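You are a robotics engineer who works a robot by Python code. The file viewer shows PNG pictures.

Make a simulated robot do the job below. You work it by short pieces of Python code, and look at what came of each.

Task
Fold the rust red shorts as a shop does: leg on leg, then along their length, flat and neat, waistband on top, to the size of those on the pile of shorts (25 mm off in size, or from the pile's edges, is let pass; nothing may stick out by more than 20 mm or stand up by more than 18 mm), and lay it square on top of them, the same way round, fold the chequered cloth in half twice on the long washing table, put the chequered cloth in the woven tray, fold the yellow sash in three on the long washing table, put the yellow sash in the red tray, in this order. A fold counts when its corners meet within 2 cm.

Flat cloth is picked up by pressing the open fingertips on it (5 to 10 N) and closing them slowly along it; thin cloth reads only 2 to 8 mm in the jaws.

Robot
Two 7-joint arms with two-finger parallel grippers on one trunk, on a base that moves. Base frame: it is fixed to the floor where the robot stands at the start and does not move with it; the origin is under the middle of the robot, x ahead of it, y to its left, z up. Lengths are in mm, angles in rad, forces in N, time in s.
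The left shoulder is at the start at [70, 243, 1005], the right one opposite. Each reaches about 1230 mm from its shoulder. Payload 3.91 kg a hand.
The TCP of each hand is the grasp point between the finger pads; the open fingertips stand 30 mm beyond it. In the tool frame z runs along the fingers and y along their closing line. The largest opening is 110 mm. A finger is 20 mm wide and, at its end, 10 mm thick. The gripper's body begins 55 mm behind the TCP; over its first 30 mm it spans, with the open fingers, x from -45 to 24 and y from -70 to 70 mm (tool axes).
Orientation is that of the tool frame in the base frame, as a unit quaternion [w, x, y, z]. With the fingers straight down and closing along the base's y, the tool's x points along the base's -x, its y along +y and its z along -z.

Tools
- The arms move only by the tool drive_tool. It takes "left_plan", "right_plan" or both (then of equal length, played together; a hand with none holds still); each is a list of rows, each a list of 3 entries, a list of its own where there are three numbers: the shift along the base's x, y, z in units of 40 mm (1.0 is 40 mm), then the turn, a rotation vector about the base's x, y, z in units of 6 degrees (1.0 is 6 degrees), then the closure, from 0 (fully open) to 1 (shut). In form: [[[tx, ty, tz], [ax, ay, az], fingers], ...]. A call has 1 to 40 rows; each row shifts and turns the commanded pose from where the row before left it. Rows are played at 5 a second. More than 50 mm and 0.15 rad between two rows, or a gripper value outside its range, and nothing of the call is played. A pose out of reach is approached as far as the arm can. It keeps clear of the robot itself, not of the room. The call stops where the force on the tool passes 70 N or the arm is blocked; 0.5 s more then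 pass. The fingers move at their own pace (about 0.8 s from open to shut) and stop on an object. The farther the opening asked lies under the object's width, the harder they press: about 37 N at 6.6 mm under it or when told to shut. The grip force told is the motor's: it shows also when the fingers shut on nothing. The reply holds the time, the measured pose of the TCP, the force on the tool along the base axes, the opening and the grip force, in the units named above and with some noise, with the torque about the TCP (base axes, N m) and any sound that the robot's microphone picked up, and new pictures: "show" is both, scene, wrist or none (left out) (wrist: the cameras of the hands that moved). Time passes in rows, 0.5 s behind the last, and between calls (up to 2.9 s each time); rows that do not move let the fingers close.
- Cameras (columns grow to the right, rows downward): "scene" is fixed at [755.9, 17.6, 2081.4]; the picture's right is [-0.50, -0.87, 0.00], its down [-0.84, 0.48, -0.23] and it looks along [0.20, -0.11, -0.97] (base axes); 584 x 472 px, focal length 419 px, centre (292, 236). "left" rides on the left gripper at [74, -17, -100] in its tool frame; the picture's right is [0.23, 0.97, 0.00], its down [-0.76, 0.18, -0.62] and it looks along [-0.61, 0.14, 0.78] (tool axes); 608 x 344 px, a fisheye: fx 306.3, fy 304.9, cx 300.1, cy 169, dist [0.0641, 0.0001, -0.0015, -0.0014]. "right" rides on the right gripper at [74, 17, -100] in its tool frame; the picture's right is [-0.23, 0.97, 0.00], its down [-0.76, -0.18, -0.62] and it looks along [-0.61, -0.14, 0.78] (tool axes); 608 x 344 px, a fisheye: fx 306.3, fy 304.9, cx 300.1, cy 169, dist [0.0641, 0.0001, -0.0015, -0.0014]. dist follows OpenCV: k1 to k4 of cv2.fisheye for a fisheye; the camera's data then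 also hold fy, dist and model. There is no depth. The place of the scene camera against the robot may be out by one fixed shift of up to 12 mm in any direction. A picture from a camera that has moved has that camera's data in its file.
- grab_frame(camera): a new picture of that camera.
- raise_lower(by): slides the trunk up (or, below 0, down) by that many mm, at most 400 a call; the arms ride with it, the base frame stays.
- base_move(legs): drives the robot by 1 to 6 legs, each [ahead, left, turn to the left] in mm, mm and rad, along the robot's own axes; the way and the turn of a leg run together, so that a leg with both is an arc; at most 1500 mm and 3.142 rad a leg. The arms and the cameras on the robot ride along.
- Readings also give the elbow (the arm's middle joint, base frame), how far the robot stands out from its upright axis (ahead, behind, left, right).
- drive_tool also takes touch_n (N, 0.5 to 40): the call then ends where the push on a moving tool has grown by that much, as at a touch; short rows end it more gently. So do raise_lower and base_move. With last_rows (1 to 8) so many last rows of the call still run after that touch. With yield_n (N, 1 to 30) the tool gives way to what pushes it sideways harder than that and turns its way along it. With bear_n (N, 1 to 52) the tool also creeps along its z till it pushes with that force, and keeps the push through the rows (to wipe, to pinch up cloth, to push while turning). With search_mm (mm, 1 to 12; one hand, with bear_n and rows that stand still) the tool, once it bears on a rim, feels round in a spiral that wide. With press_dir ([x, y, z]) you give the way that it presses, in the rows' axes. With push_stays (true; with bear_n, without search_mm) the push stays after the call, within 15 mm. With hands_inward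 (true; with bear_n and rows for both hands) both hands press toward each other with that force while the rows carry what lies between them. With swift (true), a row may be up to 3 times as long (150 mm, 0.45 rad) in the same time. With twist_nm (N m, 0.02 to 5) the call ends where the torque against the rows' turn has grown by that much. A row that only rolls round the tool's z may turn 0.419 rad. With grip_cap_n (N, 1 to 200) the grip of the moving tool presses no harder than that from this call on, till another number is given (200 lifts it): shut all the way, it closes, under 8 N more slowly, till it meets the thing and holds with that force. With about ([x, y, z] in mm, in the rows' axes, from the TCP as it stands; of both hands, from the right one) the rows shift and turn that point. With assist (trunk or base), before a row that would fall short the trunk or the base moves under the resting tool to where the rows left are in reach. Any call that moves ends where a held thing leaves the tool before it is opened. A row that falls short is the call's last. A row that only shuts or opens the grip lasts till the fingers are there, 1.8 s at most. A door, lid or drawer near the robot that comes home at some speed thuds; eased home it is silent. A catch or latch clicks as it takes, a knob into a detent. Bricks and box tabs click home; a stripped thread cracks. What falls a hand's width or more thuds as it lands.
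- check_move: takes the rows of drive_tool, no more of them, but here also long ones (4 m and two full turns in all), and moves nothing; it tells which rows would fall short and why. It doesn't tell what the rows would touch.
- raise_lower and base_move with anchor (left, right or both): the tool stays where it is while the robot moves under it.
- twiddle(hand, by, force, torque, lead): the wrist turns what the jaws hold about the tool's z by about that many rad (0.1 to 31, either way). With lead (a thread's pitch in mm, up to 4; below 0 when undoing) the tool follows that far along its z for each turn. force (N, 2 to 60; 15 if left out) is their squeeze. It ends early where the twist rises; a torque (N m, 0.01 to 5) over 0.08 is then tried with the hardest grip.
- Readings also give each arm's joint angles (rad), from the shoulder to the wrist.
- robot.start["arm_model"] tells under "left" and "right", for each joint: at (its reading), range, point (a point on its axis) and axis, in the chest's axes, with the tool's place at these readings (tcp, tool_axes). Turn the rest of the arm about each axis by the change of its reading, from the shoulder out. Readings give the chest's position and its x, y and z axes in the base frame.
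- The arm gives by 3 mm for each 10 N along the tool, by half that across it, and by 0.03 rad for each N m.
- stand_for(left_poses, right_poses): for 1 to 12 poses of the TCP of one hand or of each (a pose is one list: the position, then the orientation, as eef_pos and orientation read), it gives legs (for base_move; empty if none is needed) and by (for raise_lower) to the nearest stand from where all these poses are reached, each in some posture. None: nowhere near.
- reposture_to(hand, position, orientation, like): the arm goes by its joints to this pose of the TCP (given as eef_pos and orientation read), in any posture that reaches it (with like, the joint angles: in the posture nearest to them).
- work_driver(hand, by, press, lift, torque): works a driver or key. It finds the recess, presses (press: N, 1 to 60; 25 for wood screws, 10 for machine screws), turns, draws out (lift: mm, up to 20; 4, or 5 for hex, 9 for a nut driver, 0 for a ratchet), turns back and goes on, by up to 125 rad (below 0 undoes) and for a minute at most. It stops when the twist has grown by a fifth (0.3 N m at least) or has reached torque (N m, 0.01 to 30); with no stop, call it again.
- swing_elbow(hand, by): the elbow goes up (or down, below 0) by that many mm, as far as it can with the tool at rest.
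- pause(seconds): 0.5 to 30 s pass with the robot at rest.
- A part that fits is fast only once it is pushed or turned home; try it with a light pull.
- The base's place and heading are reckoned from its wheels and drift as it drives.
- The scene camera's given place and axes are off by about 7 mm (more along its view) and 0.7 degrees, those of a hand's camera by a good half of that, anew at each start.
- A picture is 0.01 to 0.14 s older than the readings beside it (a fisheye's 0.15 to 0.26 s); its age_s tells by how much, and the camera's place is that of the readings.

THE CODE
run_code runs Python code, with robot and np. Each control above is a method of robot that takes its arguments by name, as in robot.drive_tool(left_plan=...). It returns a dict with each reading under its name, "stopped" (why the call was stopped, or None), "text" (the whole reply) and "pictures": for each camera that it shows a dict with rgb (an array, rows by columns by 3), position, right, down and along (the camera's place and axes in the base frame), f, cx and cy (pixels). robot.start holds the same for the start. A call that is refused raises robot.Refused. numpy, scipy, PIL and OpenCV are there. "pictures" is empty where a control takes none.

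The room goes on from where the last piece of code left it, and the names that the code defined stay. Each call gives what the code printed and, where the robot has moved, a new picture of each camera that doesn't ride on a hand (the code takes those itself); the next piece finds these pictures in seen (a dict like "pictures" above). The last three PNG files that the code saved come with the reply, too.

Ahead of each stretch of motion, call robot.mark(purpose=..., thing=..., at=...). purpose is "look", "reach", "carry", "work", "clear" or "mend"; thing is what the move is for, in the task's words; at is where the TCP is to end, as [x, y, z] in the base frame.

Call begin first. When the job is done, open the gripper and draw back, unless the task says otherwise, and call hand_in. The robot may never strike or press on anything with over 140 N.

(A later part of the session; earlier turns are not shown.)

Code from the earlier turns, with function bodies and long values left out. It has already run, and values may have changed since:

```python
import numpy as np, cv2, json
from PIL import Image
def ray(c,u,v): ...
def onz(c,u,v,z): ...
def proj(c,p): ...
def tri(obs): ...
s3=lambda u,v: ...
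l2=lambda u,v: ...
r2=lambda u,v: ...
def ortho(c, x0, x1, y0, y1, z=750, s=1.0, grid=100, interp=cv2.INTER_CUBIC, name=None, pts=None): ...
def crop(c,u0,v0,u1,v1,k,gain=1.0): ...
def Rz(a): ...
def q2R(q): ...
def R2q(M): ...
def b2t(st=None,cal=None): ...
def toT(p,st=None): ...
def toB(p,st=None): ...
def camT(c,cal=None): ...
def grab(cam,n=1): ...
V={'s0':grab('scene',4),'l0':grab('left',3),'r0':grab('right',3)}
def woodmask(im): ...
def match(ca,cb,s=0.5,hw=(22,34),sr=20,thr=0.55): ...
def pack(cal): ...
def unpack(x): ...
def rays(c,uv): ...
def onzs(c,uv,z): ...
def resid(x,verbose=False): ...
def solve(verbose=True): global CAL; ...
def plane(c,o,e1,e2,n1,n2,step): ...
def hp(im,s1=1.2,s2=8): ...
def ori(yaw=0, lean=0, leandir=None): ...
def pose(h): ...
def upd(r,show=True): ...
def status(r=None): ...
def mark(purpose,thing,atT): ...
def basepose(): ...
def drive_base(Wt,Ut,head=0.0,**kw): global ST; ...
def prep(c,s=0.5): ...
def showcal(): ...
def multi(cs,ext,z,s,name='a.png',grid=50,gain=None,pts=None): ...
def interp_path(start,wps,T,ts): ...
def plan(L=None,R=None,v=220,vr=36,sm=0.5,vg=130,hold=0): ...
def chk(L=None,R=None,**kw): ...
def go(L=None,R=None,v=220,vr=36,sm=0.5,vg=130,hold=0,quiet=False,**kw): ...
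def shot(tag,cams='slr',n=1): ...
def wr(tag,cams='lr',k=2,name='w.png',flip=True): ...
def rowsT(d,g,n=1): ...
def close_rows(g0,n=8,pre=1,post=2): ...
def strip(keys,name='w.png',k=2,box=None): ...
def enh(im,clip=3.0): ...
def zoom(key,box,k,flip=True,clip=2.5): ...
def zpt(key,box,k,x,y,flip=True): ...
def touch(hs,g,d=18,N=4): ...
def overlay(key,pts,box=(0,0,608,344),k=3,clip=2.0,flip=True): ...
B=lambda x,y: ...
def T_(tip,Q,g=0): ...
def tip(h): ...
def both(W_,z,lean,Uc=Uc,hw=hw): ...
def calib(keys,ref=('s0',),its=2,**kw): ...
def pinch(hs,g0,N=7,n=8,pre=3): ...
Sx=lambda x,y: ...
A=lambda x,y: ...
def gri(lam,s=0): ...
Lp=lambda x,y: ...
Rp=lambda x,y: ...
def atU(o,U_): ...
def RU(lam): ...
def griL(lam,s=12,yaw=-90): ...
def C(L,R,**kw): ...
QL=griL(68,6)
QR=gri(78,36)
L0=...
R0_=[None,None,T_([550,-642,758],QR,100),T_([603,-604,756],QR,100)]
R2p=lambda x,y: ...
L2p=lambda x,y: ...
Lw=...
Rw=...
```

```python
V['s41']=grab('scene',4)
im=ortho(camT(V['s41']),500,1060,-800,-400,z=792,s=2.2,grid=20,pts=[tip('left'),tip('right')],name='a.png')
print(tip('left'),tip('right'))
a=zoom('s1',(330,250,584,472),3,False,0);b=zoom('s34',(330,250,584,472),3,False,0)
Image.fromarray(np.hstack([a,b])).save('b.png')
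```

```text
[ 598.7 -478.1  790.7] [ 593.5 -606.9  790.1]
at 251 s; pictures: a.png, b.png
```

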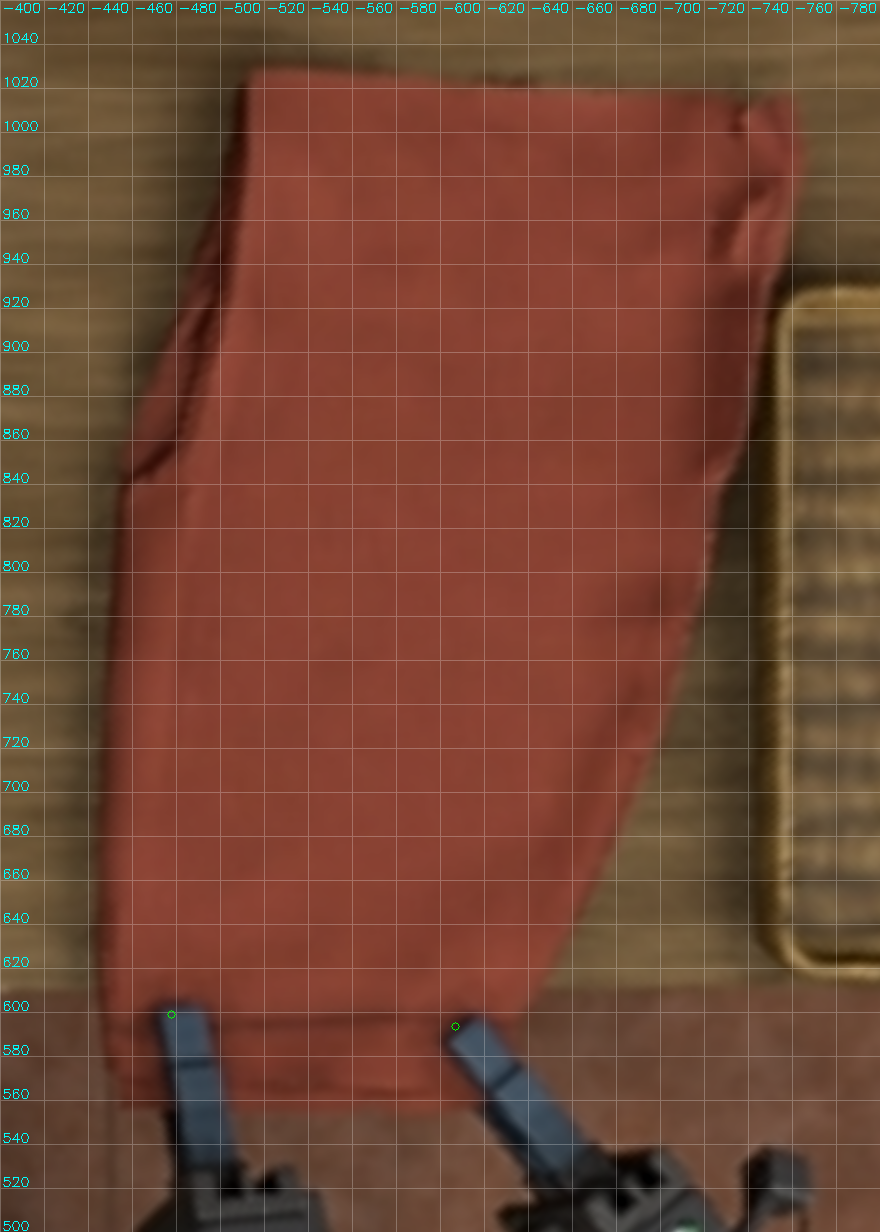

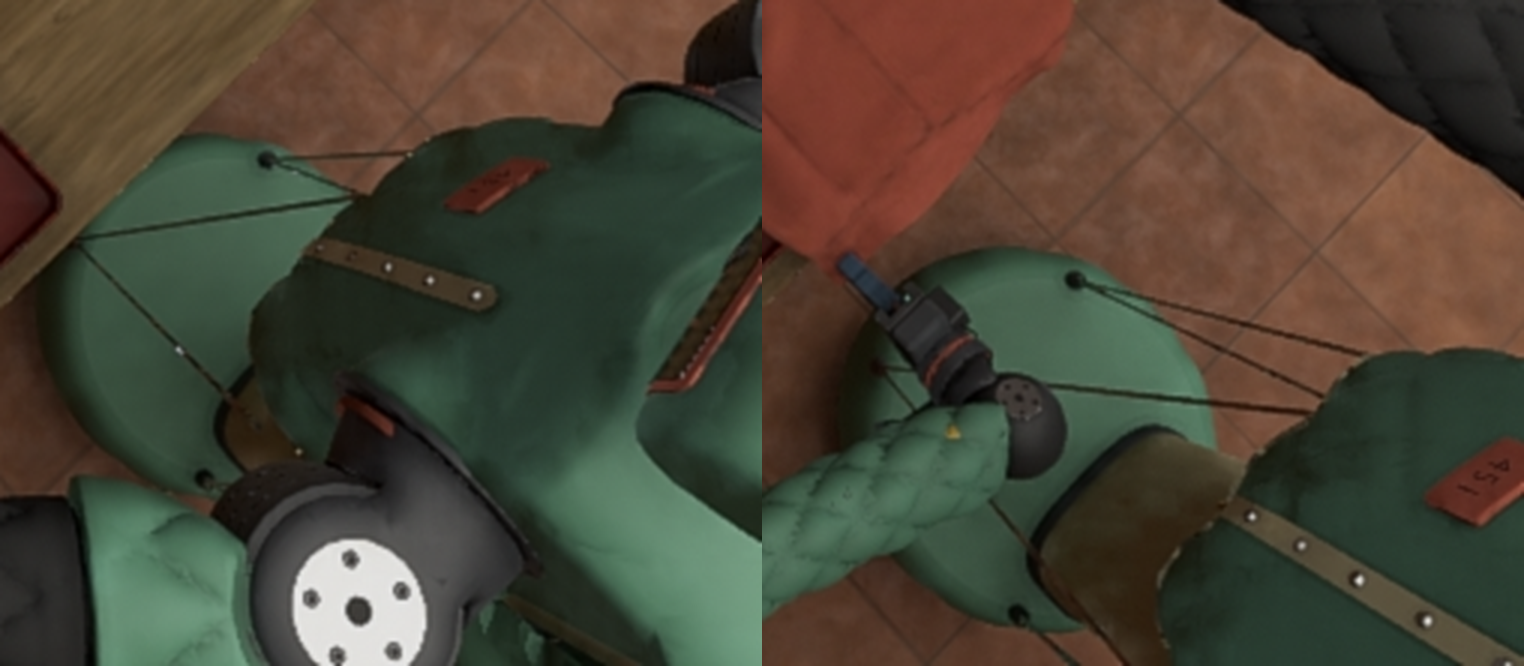

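```python
def rel(key,x,y,base,trunk):
    c,u,v=zpt(key,(330,250),3,x,y,False); c=dict(c); c['position']=c['position']-np.array([base[0],base[1],trunk]); return (c,u,v)
b1=(314,-452);b2=(143,-375)
print('base stud',tri([rel('s1',267,160,b1,0),rel('s34',1074-762,280,b2,0)]),tri([rel('s1',78,241,b1,0),rel('s34',878-762,368,b2,0)]))
print('label',tri([rel('s1',497,185,b1,230),rel('s34',1483-762,482,b2,370)]))
for a,b in [((320,247),(1252,516)),((352,256),(1252,516)),((352,256),(1301,546)),((388,267),(1301,546))]:
    print('belt',tri([rel('s1',*a,b1,230),rel('s34',b[0]-762,b[1],b2,370)]))
print('cable top',tri([rel('s1',355,197,b1,230),rel('s34',1315-762,405,b2,370)]))
L2=[T_([690,-478,910],griL(48,5)),T_([820,-478,1110],griL(28,3)),T_([870,-478,1360],griL(16,4))]
R2=[T_([685,-607,910],gri(54,36)),T_([818,-607,1110],gri(28,36)),T_([870,-607,1360],gri(16,36))]
C(L2,R2,v=160)
```

```text
base stud (array([ 111.9, -211.6,  129.1]), [np.float64(1.4), np.float64(1.4)]) (array([226.8,  94.9, 164.6]), [np.float64(4.8), np.float64(4.8)])
label (array([143.4, -54.2, 901.8]), [np.float64(4.9), np.float64(4.9)])
belt (array([173.7,  43.6, 785.2]), [np.float64(1.6), np.float64(1.6)])
belt (array([135.4,  19.3, 710.1]), [np.float64(11.3), np.float64(11.3)])
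belt (array([165. ,  44.3, 840. ]), [np.float64(2.1), np.float64(2.1)])
belt (array([122.8,  18.5, 763.6]), [np.float64(12.2), np.float64(12.2)])
cable top (array([164.3, -46.4, 714.7]), [np.float64(15.5), np.float64(15.5)])
    every row is in reach
at 251 s; pictures: scene
```

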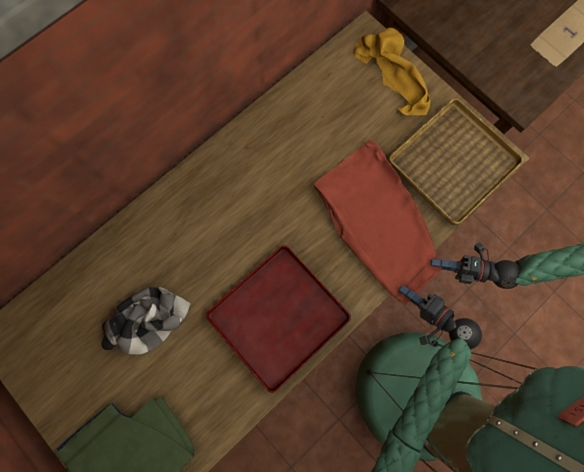

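```python
mark('carry','rust red shorts',L2[-1][0])
go(L2,R2,v=160,sm=.7)
shot('42','slr',1); wr('42','lr',k=1)
Image.fromarray(zoom('s42',(300,60,520,320),4,False)).save('a.png')
```

```text
> left joints allow a turn about the tool's z of: [2.793, -3.142]
  > right joints allow a turn about the tool's z of: [3.84, -2.269]
L [ 862.7 -478.7 1389. ] z [0.28, 0.07, -0.96] y [0.96, 0.0, 0.29] F [ 0.5 -0.4 -1.5] open 6.0 grip 13.7 elb [ 727.    3. 1497.] q [1.8, 0.32, -1.45, 1.8, 1.52, -1.75, -0.09]
R [ 862.2 -624.9 1380.6] z [0.22, 0.59, -0.78] y [-0.96, -0.0, -0.28] F [-0.4  1.1 -2. ] open 6.2 grip 11.1 elb [  506. -1076.  1334.] q [1.36, 1.06, -0.98, 2.0, 1.82, -1.32, -0.73]
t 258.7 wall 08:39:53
at 260 s; pictures: scene, w.png, a.png
```

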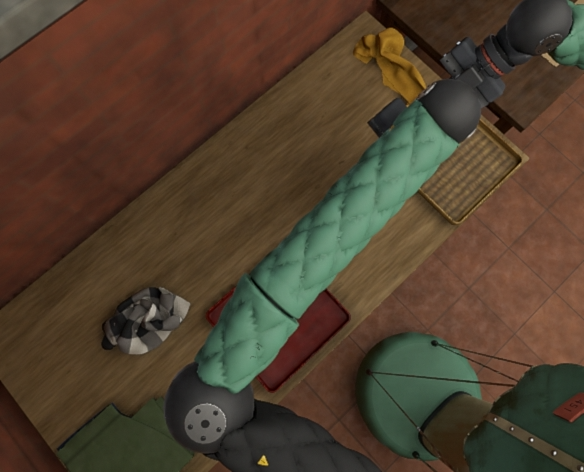

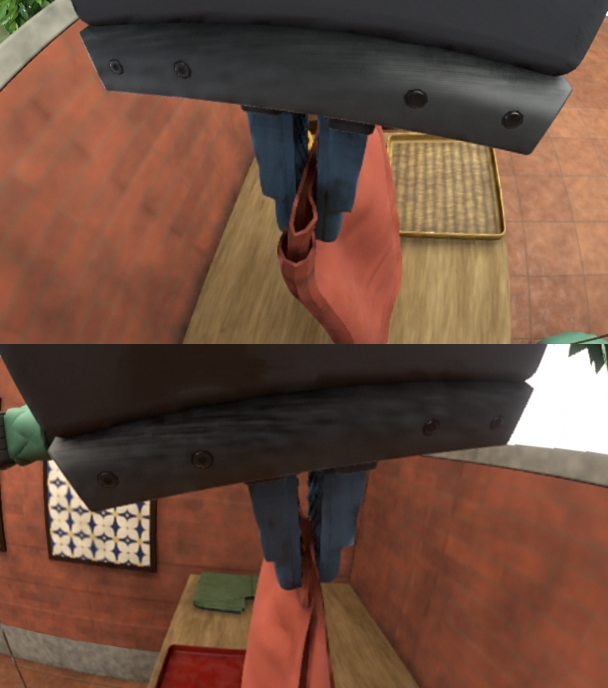

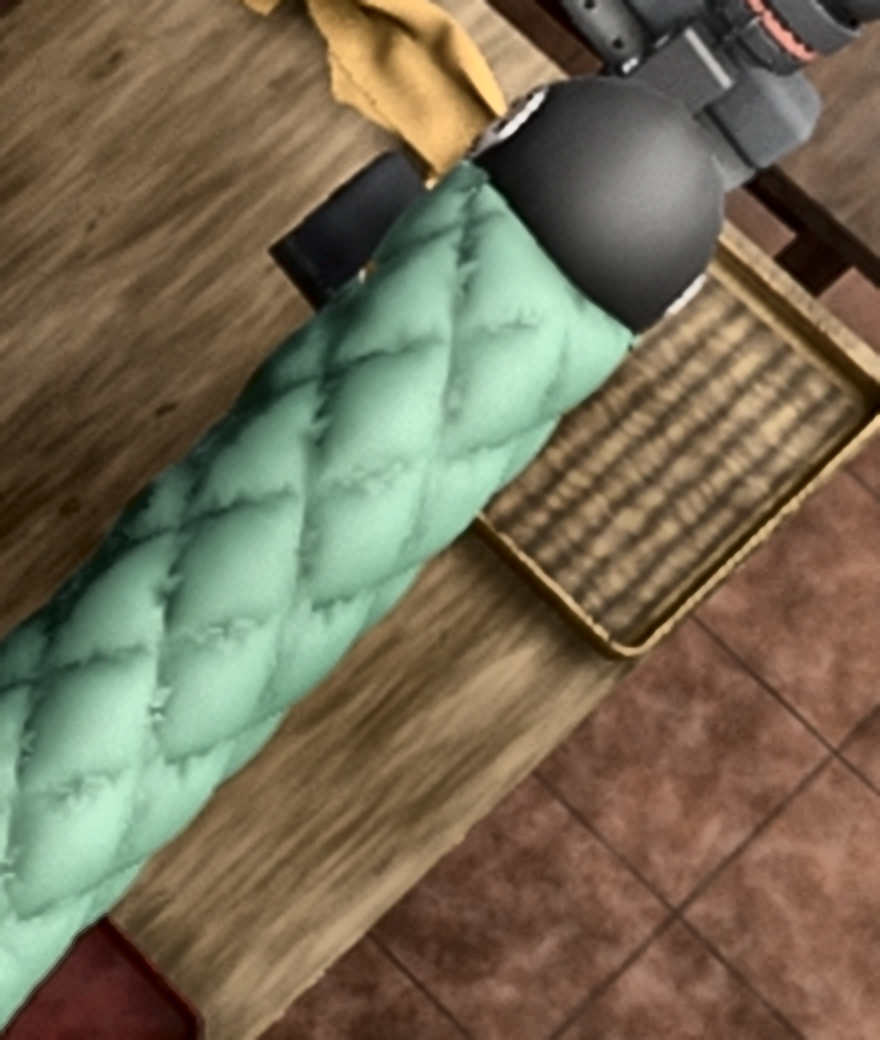

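```python
mark('carry','rust red shorts',[980,170,1389])
drive_base(360,-215,np.deg2rad(40))
shot('43','slr',1); wr('43','lr',k=1)
calib(['l43','r43'],ref=('s0',),sr=24); status()
```

```text
L [ 977.7  160.3 1389.2] z [0.17, 0.23, -0.96] y [0.74, 0.61, 0.28] F [-0.   0.4 -0.8] open 5.9 grip 12.9 elb [ 569.  447. 1496.] q [1.8, 0.32, -1.44, 1.8, 1.53, -1.76, -0.1]
R [1072.    49.4 1381.4] z [-0.21, 0.6, -0.78] y [-0.74, -0.62, -0.28] F [-0.3  0.9 -1.4] open 6.2 grip 11.4 elb [1081. -525. 1332.] q [1.36, 1.06, -0.98, 2.0, 1.82, -1.32, -0.73]
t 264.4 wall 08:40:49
base (np.float64(361.01769879337974), np.float64(-216.94911935237062), np.float64(0.6902535716800322))
l43 s0 28 [-0.  -0.1] [0.3 1.5]
r43 s0 0
stand [-0.658, 1.0129, -0.0056] z 779.6
L [ 977.2  156.  1389.2] z [0.17, 0.23, -0.96] y [0.74, 0.61, 0.28] F [-0.   0.4 -0.8] open 5.9 grip 12.9 elb [ 569.  443. 1496.] q [1.8, 0.32, -1.44, 1.8, 1.53, -1.76, -0.1]
R [1071.3   45.1 1381.4] z [-0.21, 0.6, -0.78] y [-0.74, -0.61, -0.28] F [-0.3  0.9 -1.4] open 6.2 grip 11.4 elb [1080. -529. 1332.] q [1.36, 1.06, -0.98, 2.0, 1.82, -1.32, -0.73]
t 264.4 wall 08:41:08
at 266 s; pictures: scene, w.png
```

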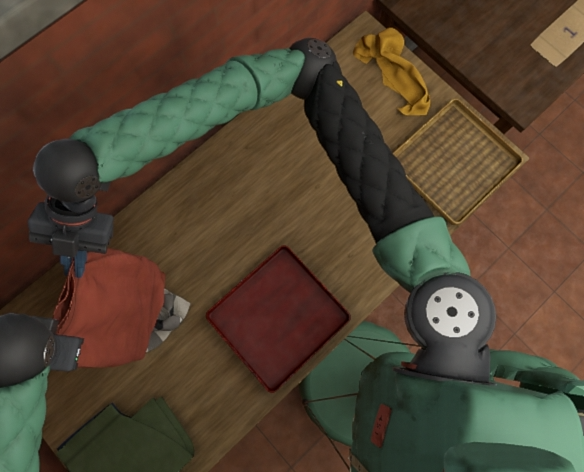

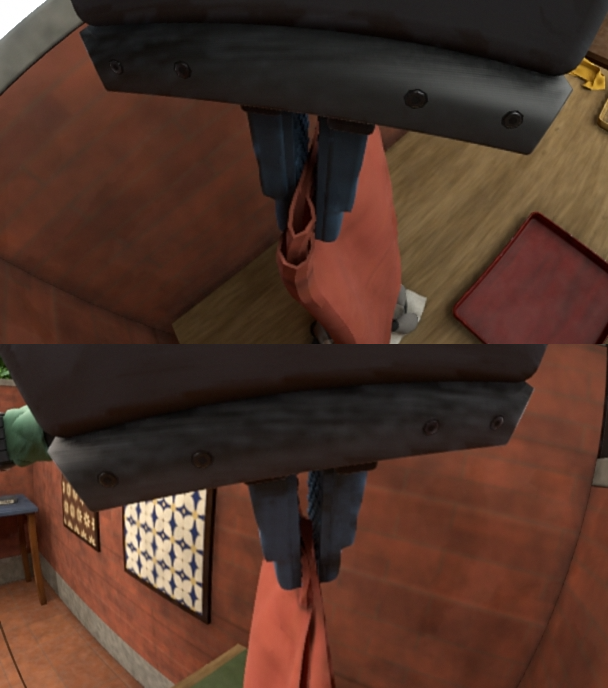

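```python
for ka,kb,o,n in [('l0','s0',[850,0,1000],(110,200)),('l1','s0',[850,0,1000],(110,200)),('r43','r42',[500,0,1300],(200,350)),('l1','l2',[1000,0,1000],(110,190))]:
    best=[]
    for Uw in range(596,680,3):
        o[1]=Uw
        A,ma=hp(plane(V[ka],o,[0,0,-1],[1,0,0],*n,2),1.5,10);B,mb=hp(plane(V[kb],o,[0,0,-1],[1,0,0],*n,2),1.5,10)
        m=(ma*mb)>0
        if m.sum()>300: best.append((round(np.corrcoef(A[m],B[m])[0,1],2),Uw,int(m.sum())))
    print(ka,kb,sorted(best)[::-1][:3])
# pile heights
def o2p(key,ext,z,s,x,y):
    c=camT(V[key]); u,v=proj(c,np.array([ext[1]-(y+.5)/s,ext[3]-(x+.5)/s,z])); return (c,u,v)
multi([V['s11'],V['l0']],(640,960,240,600),800,2.7,grid=20)
```

```text
l0 s0 [(np.float64(0.91), 632, 2767), (np.float64(0.83), 635, 2567), (np.float64(0.83), 629, 2973)]
l1 s0 [(np.float64(0.86), 629, 1353), (np.float64(0.85), 632, 1237), (np.float64(0.67), 626, 1478)]
r43 r42 [(np.float64(0.04), 629, 22345), (np.float64(0.04), 626, 22501), (np.float64(0.04), 623, 22653)]
l1 l2 [(np.float64(0.93), 668, 323), (np.float64(0.91), 638, 652), (np.float64(0.91), 635, 690)]
at 266 s; pictures: a.png
```

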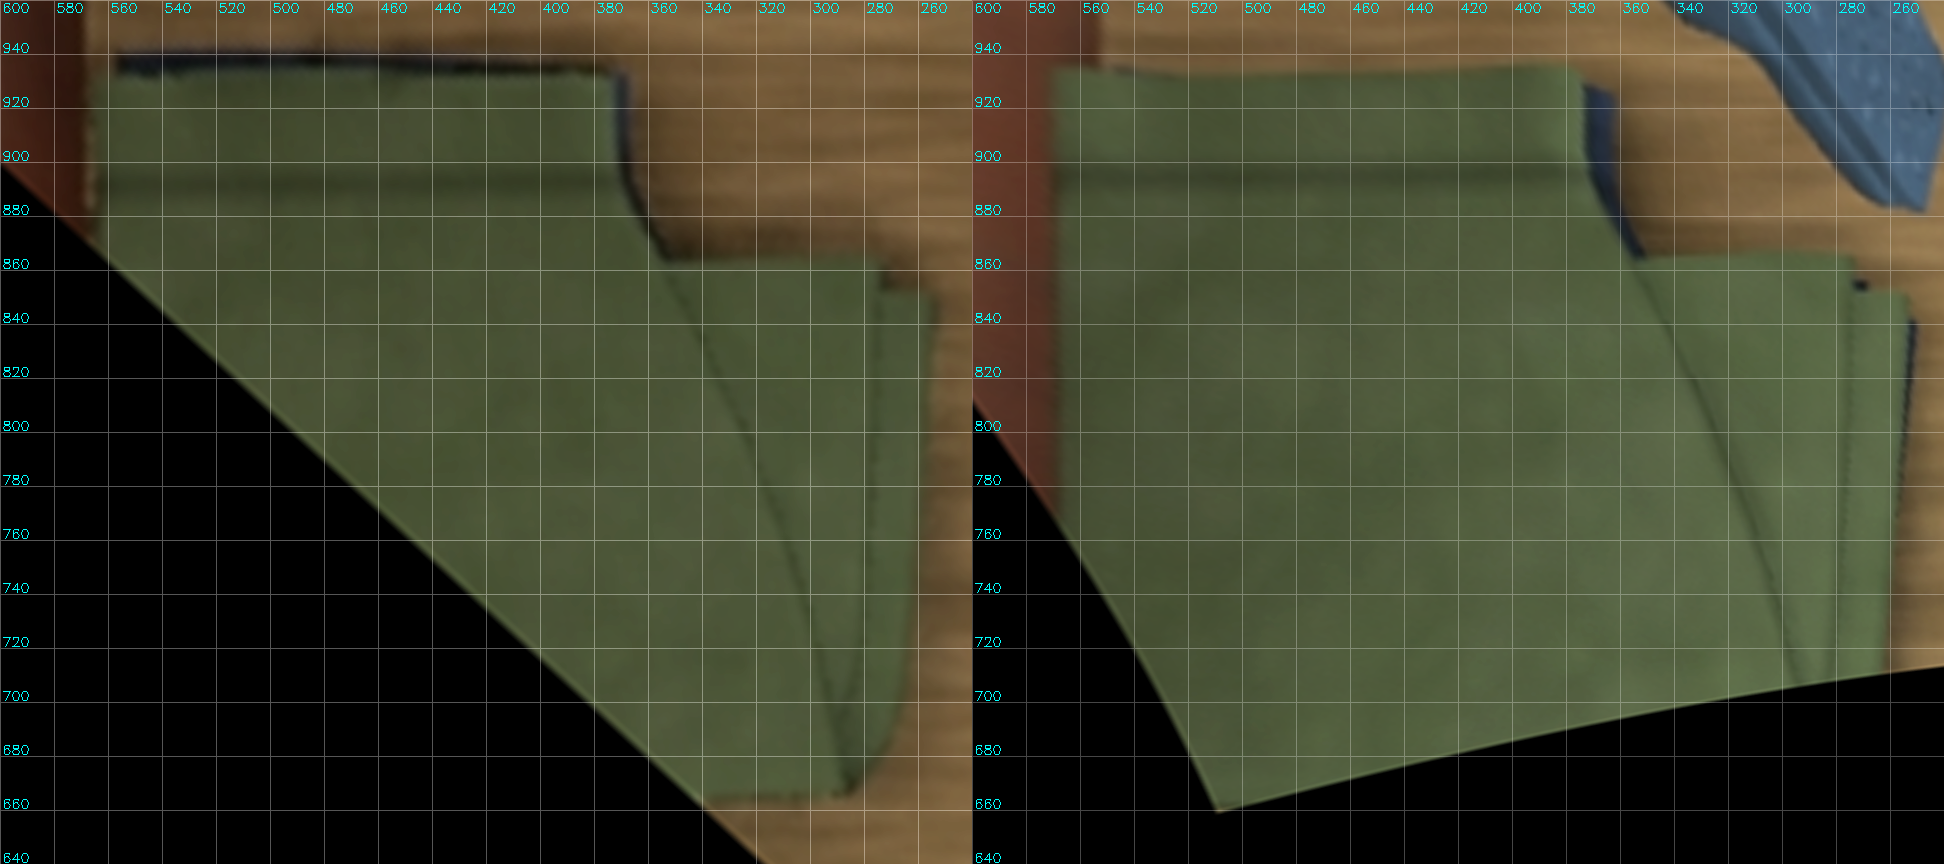

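```python
def PP(W_,z,lam,U_=470.5,yaw=0,sl=12,sr=40,hw=64.5,dzr=0):
    Y=Rz(np.deg2rad(yaw)); c=np.array([W_,U_,z])
    return T_(c+Y@[0,hw,0],Y@griL(lam,sl)),T_(c+Y@[0,-hw,dzr],Y@gri(lam,sr))
def LR(pts): return [p[0] for p in pts],[p[1] for p in pts]
A_=[PP(1035,1355,16,290,20,8,38),PP(1035,1320,16,440,4),PP(1035,1240,18)]
B_=[PP(965,1195,22),PP(820,1150,26),PP(650,1105,24),PP(640,1030,10),PP(720,1010,-10),PP(820,930,-25),PP(892,825,-38)]
C(*LR(A_+B_),v=200)
if C(*LR(A_),v=140):
    mark('carry','rust red shorts',A_[-1][0][0])
    go(*LR(A_),v=140,sm=1.0,hold=3)
    shot('44','slr',1); wr('44','lr',k=1)
    Image.fromarray(zoom('s44',(0,270,220,472),5,False)).save('a.png')
```

```text
every row is in reach 
    every row is in reach 
  > left joints allow a turn about the tool's z of: [1.571, -4.538]
  > right joints allow a turn about the tool's z of: [3.665, -3.491]
L [1026.5  530.1 1268.7] z [0.3, 0.21, -0.93] y [0.95, 0.01, 0.31] F [-0.2 -1.  -1.9] open 5.9 grip 13.4 elb [ 460.  514. 1405.] q [1.63, 0.57, -1.52, 1.4, 1.34, -1.39, -1.38]
R [1026.6  388.5 1262.8] z [0.23, 0.64, -0.73] y [-0.95, -0.01, -0.31] F [ 0.5  1.4 -2.5] open 6.2 grip 11.1 elb [1084. -219. 1297.] q [1.39, 0.48, -1.26, 1.71, 0.97, -1.21, 0.22]
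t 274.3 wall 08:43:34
at 275 s; pictures: scene, w.png, a.png
```

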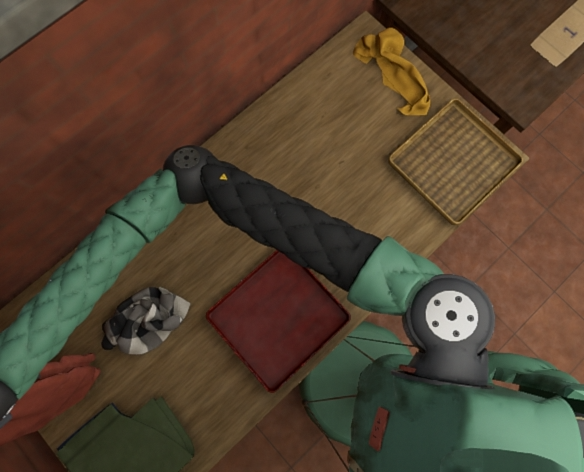

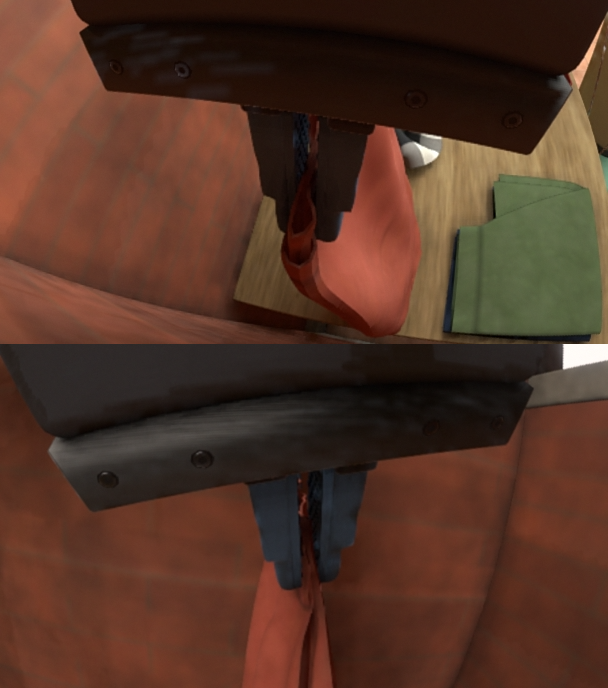

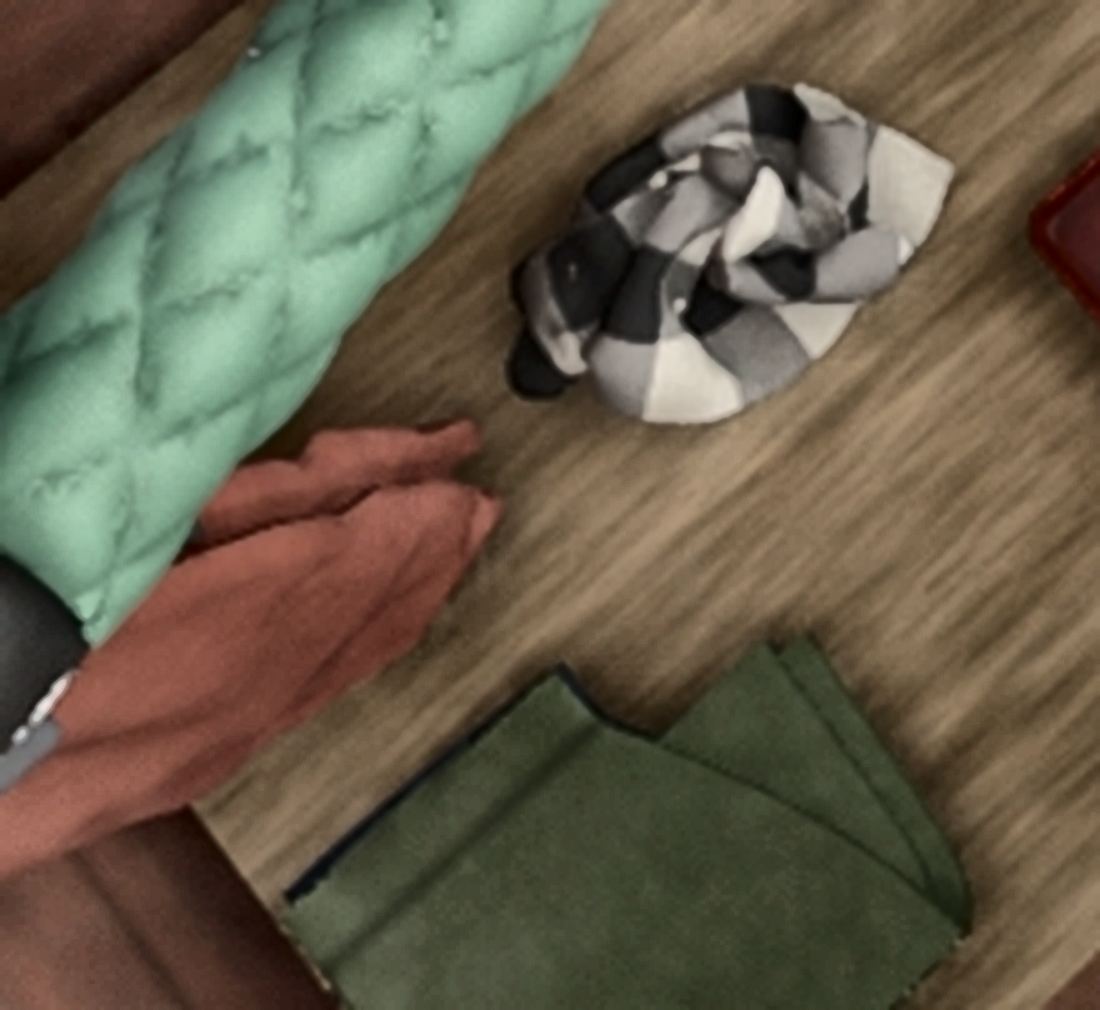

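```python
calib(['l44'],ref=('s0',))
multi([V['s44'],V['l44']],(620,1120,220,620),803,1.9,grid=20)
mark('carry','rust red shorts',pose('left')[0])
drive_base(372,-275,np.deg2rad(40),anchor='both')
shot('45','sl',1)
calib(['l45'],ref=('s0','l44')); status()
```

```text
l44 s0 3 [-0.3  1.8] [0.2 1.3]
stand [-0.5316, 0.8661, -0.0059] z 779.5
L [1025.   529.9 1269.1] z [0.3, 0.21, -0.93] y [0.95, -0.0, 0.31] F [-0.5 -0.6 -0.3] open 5.9 grip 13.2 elb [ 460.  463. 1407.] q [1.62, 0.59, -1.5, 1.33, 1.35, -1.37, -1.48]
R [1026.3  387.8 1262.8] z [0.24, 0.64, -0.73] y [-0.95, -0.0, -0.31] F [-0.3 -0.2 -1.9] open 6.2 grip 11.0 elb [1084. -221. 1303.] q [1.4, 0.39, -1.28, 1.61, 0.94, -1.2, 0.22]
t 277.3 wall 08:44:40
base (np.float64(370.2487762851056), np.float64(-275.41329192009397), np.float64(0.6980004418934169))
l45 s0 3 [-0.1  0.5] [0.2 0.9]
l45 l44 8 [ 0.  -0.2] [0.1 0.6]
stand [0.1514, 0.253, -0.0054] z 779.5
L [1025.6  529.6 1269.1] z [0.3, 0.21, -0.93] y [0.95, -0.0, 0.31] F [-0.5 -0.6 -0.3] open 5.9 grip 13.2 elb [ 460.  463. 1407.] q [1.62, 0.59, -1.5, 1.33, 1.35, -1.37, -1.48]
R [1027.   387.5 1262.8] z [0.24, 0.64, -0.73] y [-0.95, -0.0, -0.31] F [-0.3 -0.2 -1.9] open 6.2 grip 11.0 elb [1085. -221. 1303.] q [1.4, 0.39, -1.28, 1.61, 0.94, -1.2, 0.22]
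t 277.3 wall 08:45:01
at 279 s; pictures: scene, a.png
```

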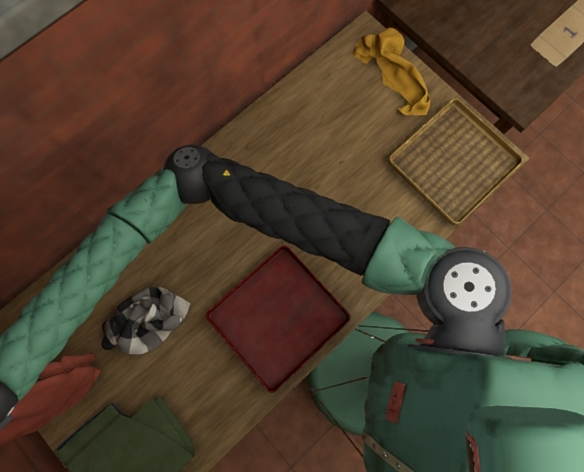

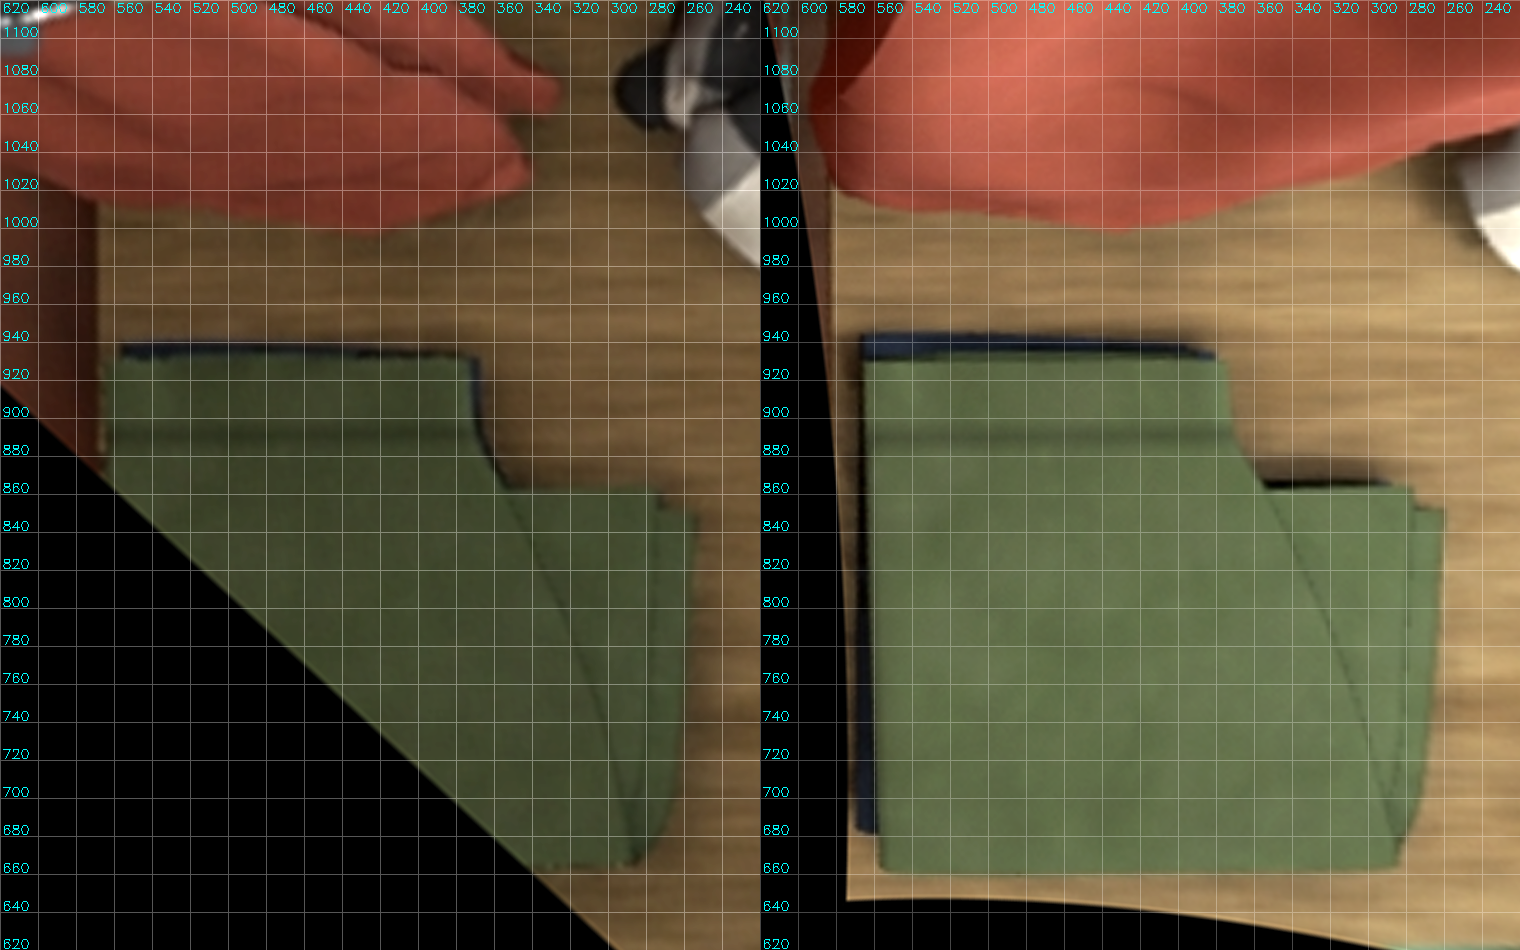

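```python
Us=470.5-68
A_=[PP(990,1272,18,450),PP(950,1270,18,Us),PP(870,1228,22,Us),PP(770,1178,26,Us),PP(695,1140,26,Us)]
if C(*LR(A_),v=110):
    mark('carry','rust red shorts',A_[-1][0][0])
    go(*LR(A_),v=100,sm=.8,hold=2)
    shot('46','slr',1); wr('46','lr',k=1)
    multi([V['s46'],V['l46']],(620,1120,180,620),806,2.0,grid=20)
```

```text
every row is in reach 
  > left joints allow a turn about the tool's z of: [1.745, -4.363]
  > right joints allow a turn about the tool's z of: [2.793, -4.014]
L [ 684.   459.3 1165.8] z [0.43, 0.21, -0.88] y [0.9, 0.0, 0.44] F [-0.1 -0.4 -1.4] open 5.9 grip 13.6 elb [ 102.  470. 1359.] q [1.44, 1.26, -1.51, 2.16, 1.18, -1.16, -1.24]
R [ 685.1  316.9 1160.1] z [0.33, 0.64, -0.69] y [-0.9, -0.0, -0.43] F [ 1.  -0.2 -1.4] open 6.2 grip 10.3 elb [1011. -118. 1236.] q [1.3, 0.16, -1.5, 2.05, 0.53, -1.59, 0.75]
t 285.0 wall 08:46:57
at 285 s; pictures: scene, w.png, a.png
```

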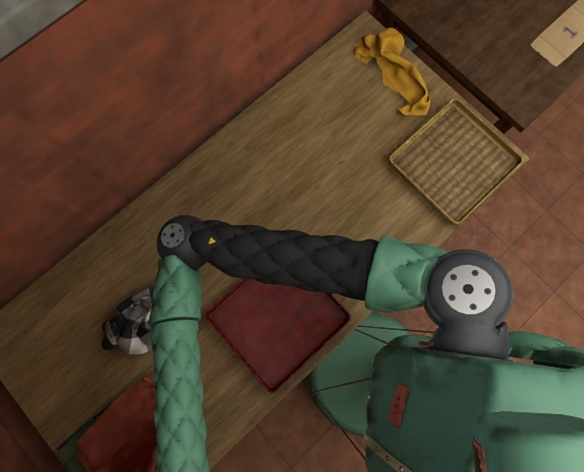

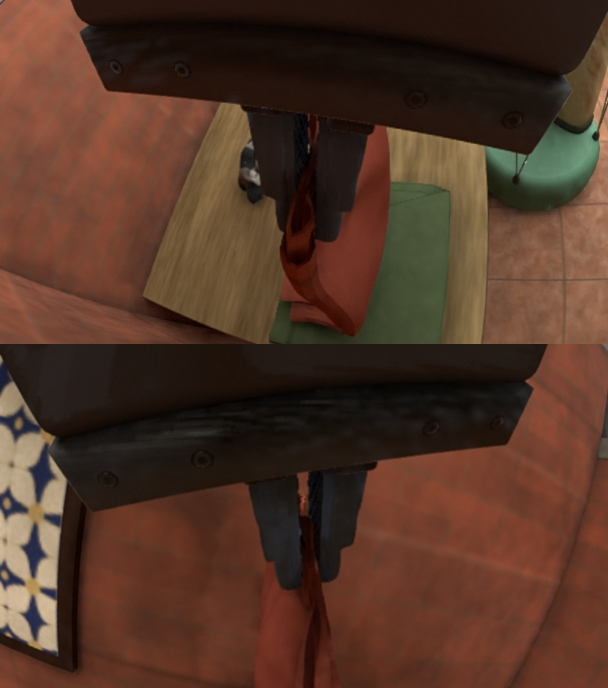

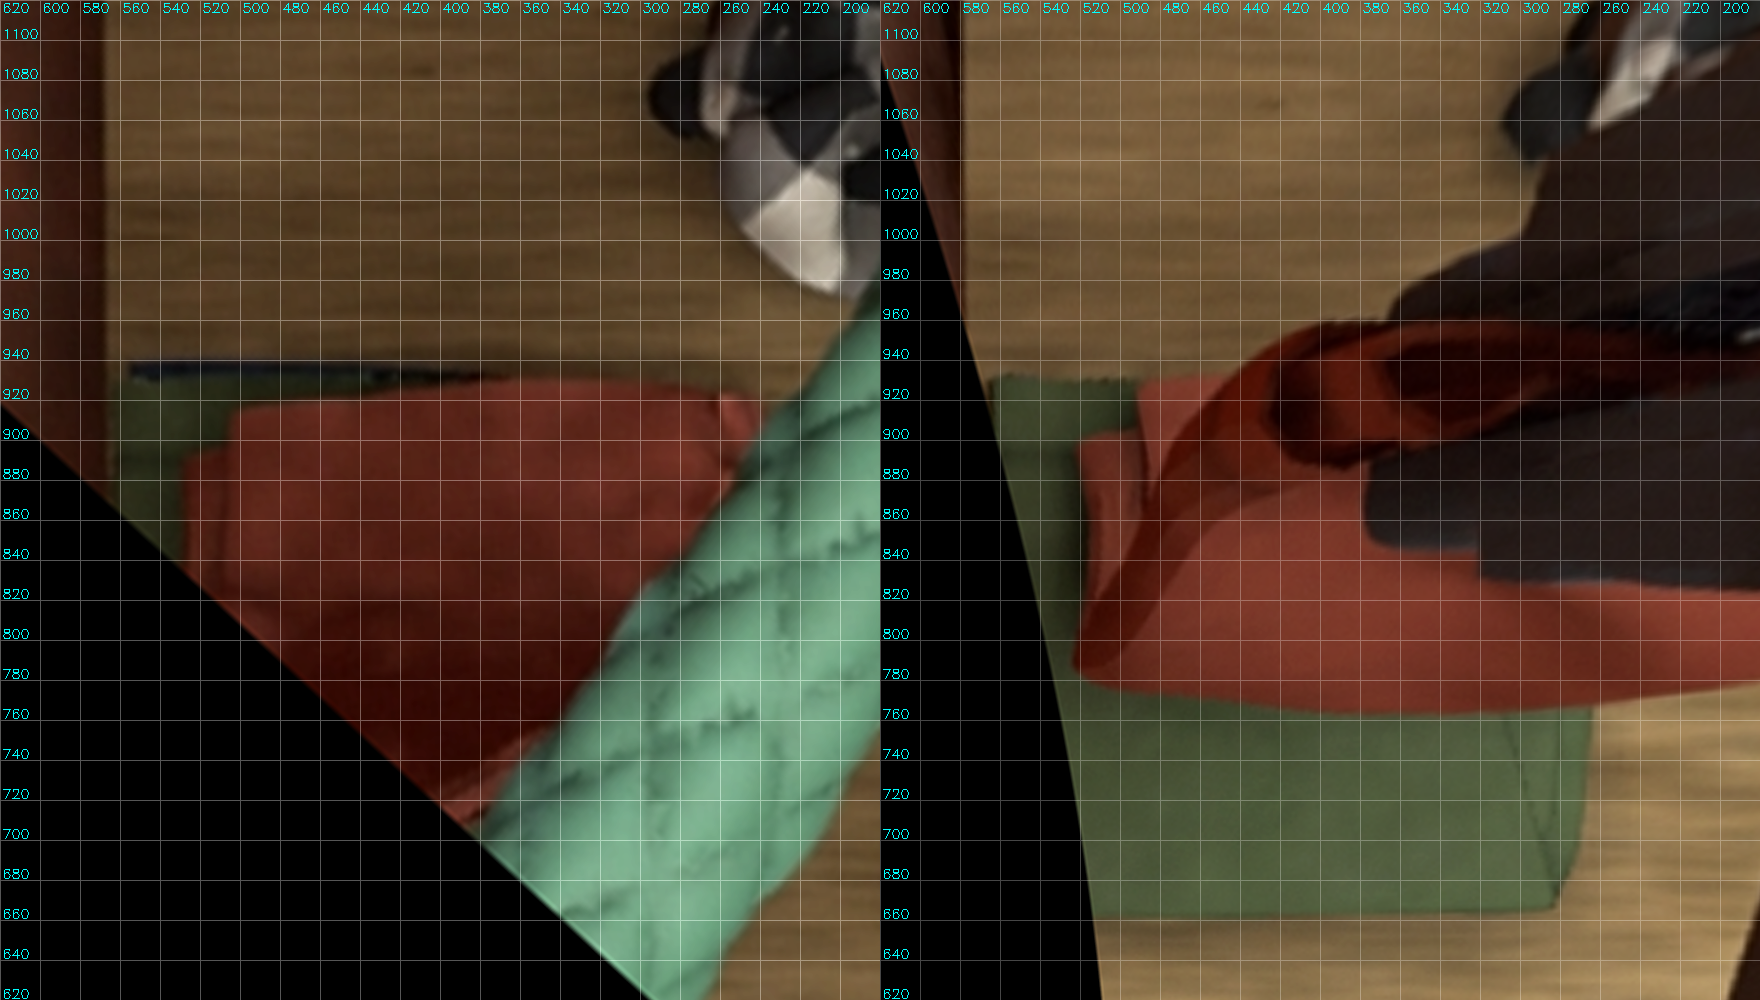

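```python
A_=[PP(660,1140,25,Us+10),PP(636,1138,24,Us+26)]
if C(*LR(A_),v=70):
    go(*LR(A_),v=70,sm=.6,hold=1)
    shot('47','slr',1)
    multi([V['s47'],V['l47']],(620,1000,180,620),806,2.2,grid=20)
```

```text
every row is in reach 
  > left joints allow a turn about the tool's z of: [1.571, -4.363]
  > right joints allow a turn about the tool's z of: [2.443, -3.84]
L [ 623.6  487.  1165.8] z [0.4, 0.21, -0.89] y [0.91, -0.01, 0.41] F [ 0.7 -0.9 -0.9] open 5.9 grip 13.7 elb [  43.  447. 1362.] q [1.44, 1.37, -1.49, 2.17, 1.23, -1.15, -1.36]
R [ 628.   342.8 1159.2] z [0.31, 0.64, -0.7] y [-0.91, -0.0, -0.41] F [ 0.   0.2 -1.6] open 6.2 grip 11.2 elb [ 972.  -70. 1227.] q [1.28, 0.04, -1.51, 1.99, 0.52, -1.63, 0.8]
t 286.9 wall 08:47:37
at 287 s; pictures: scene, a.png
```

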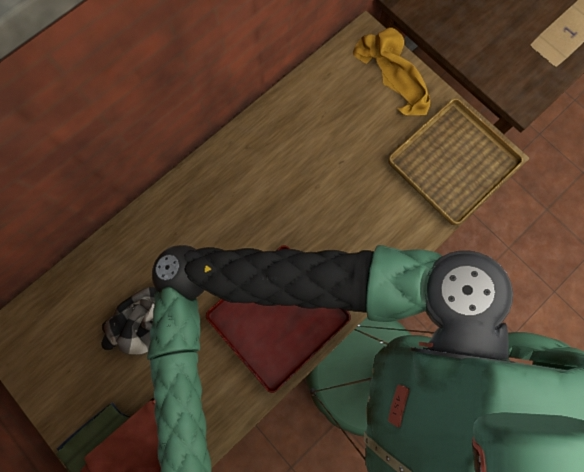

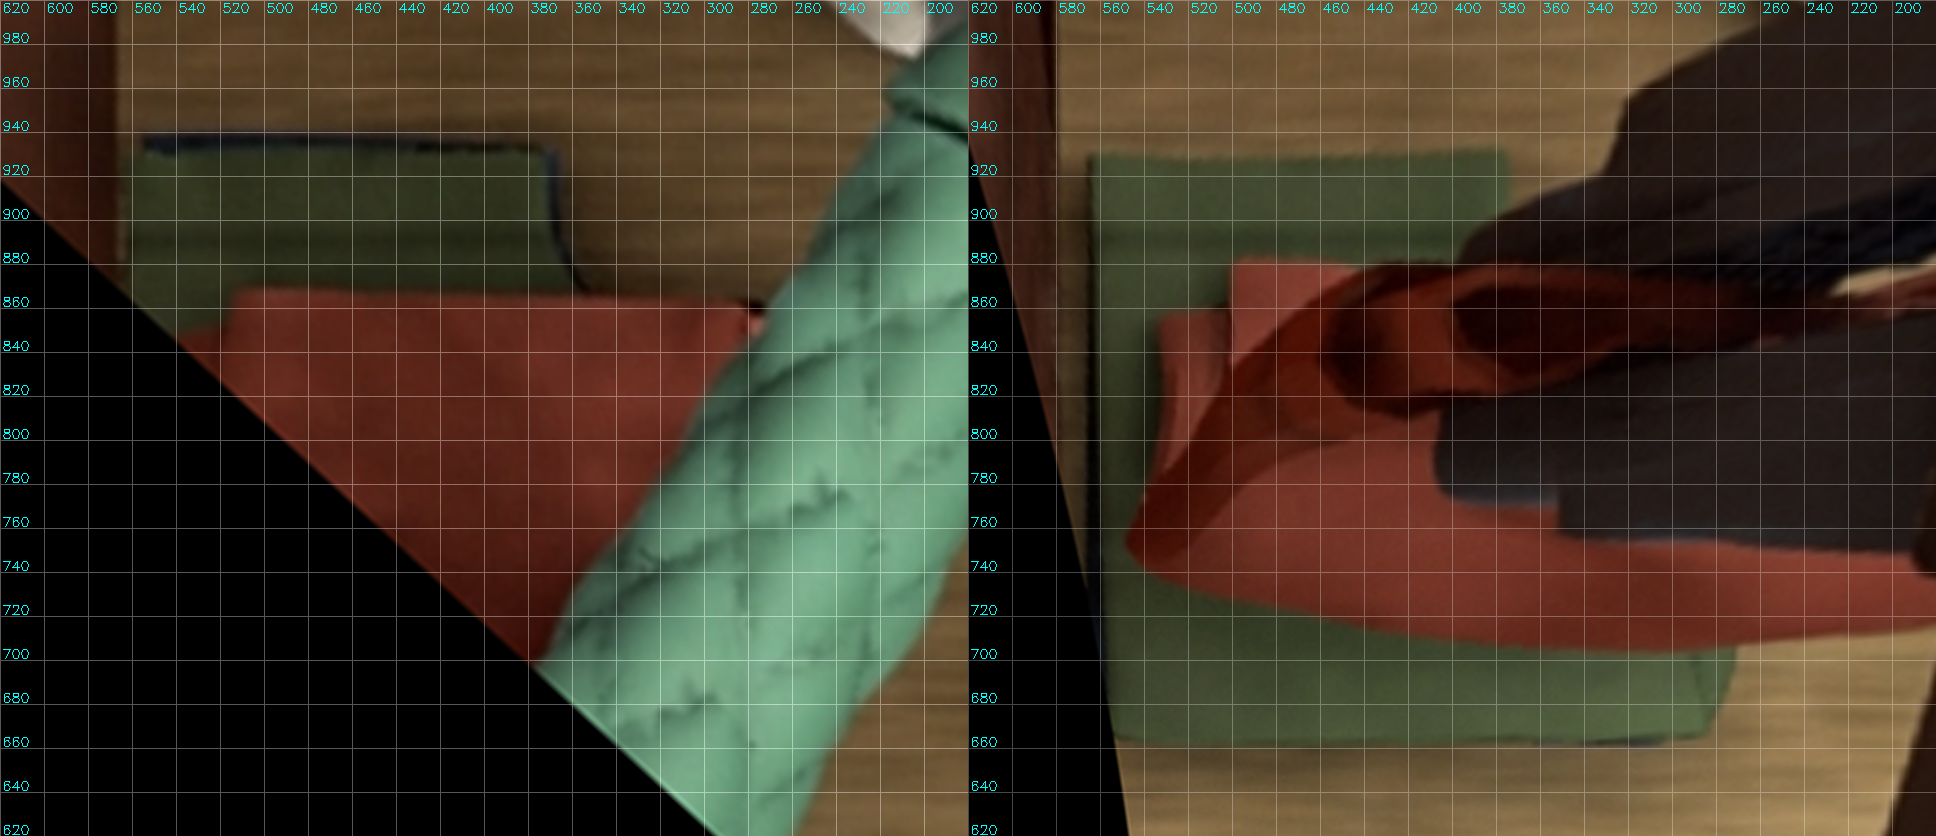

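```python
A_=[PP(645,1090,18,448),PP(660,1040,8,464),PP(715,1018,-6,468),PP(785,982,-20,470),PP(848,918,-32,470.5),PP(884,856,-40,470.5),PP(893,832,-42,470.5)]
if C(*LR(A_),v=110):
    mark('work','rust red shorts',A_[-1][0][0])
    go(*LR(A_),v=110,sm=.5)
    shot('48','slr',1); wr('48','lr',k=1)
    multi([V['s48'],V['l48']],(620,1000,180,620),815,2.2,grid=20)
```

```text
every row is in reach 
  > left joints allow a turn about the tool's z of: [1.047, -4.887]
  > right joints allow a turn about the tool's z of: [3.142, -2.793]
L [913.7 528.7 852.8] z [-0.66, 0.21, -0.72] y [0.74, 0.01, -0.67] F [-1.2  0.1 -0.2] open 6.0 grip 13.2 elb [ 587.  359. 1215.] q [1.27, 0.26, -1.83, 0.74, 1.26, -1.81, -1.79]
R [908.  388.8 847.9] z [-0.51, 0.64, -0.57] y [-0.75, 0.0, 0.67] F [-0.2 -0.5 -0.4] open 6.2 grip 11.2 elb [ 957. -233. 1028.] q [0.83, 0.25, -1.14, 1.23, 1.62, -0.83, -0.1]
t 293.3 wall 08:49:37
at 293 s; pictures: scene, w.png, a.png
```

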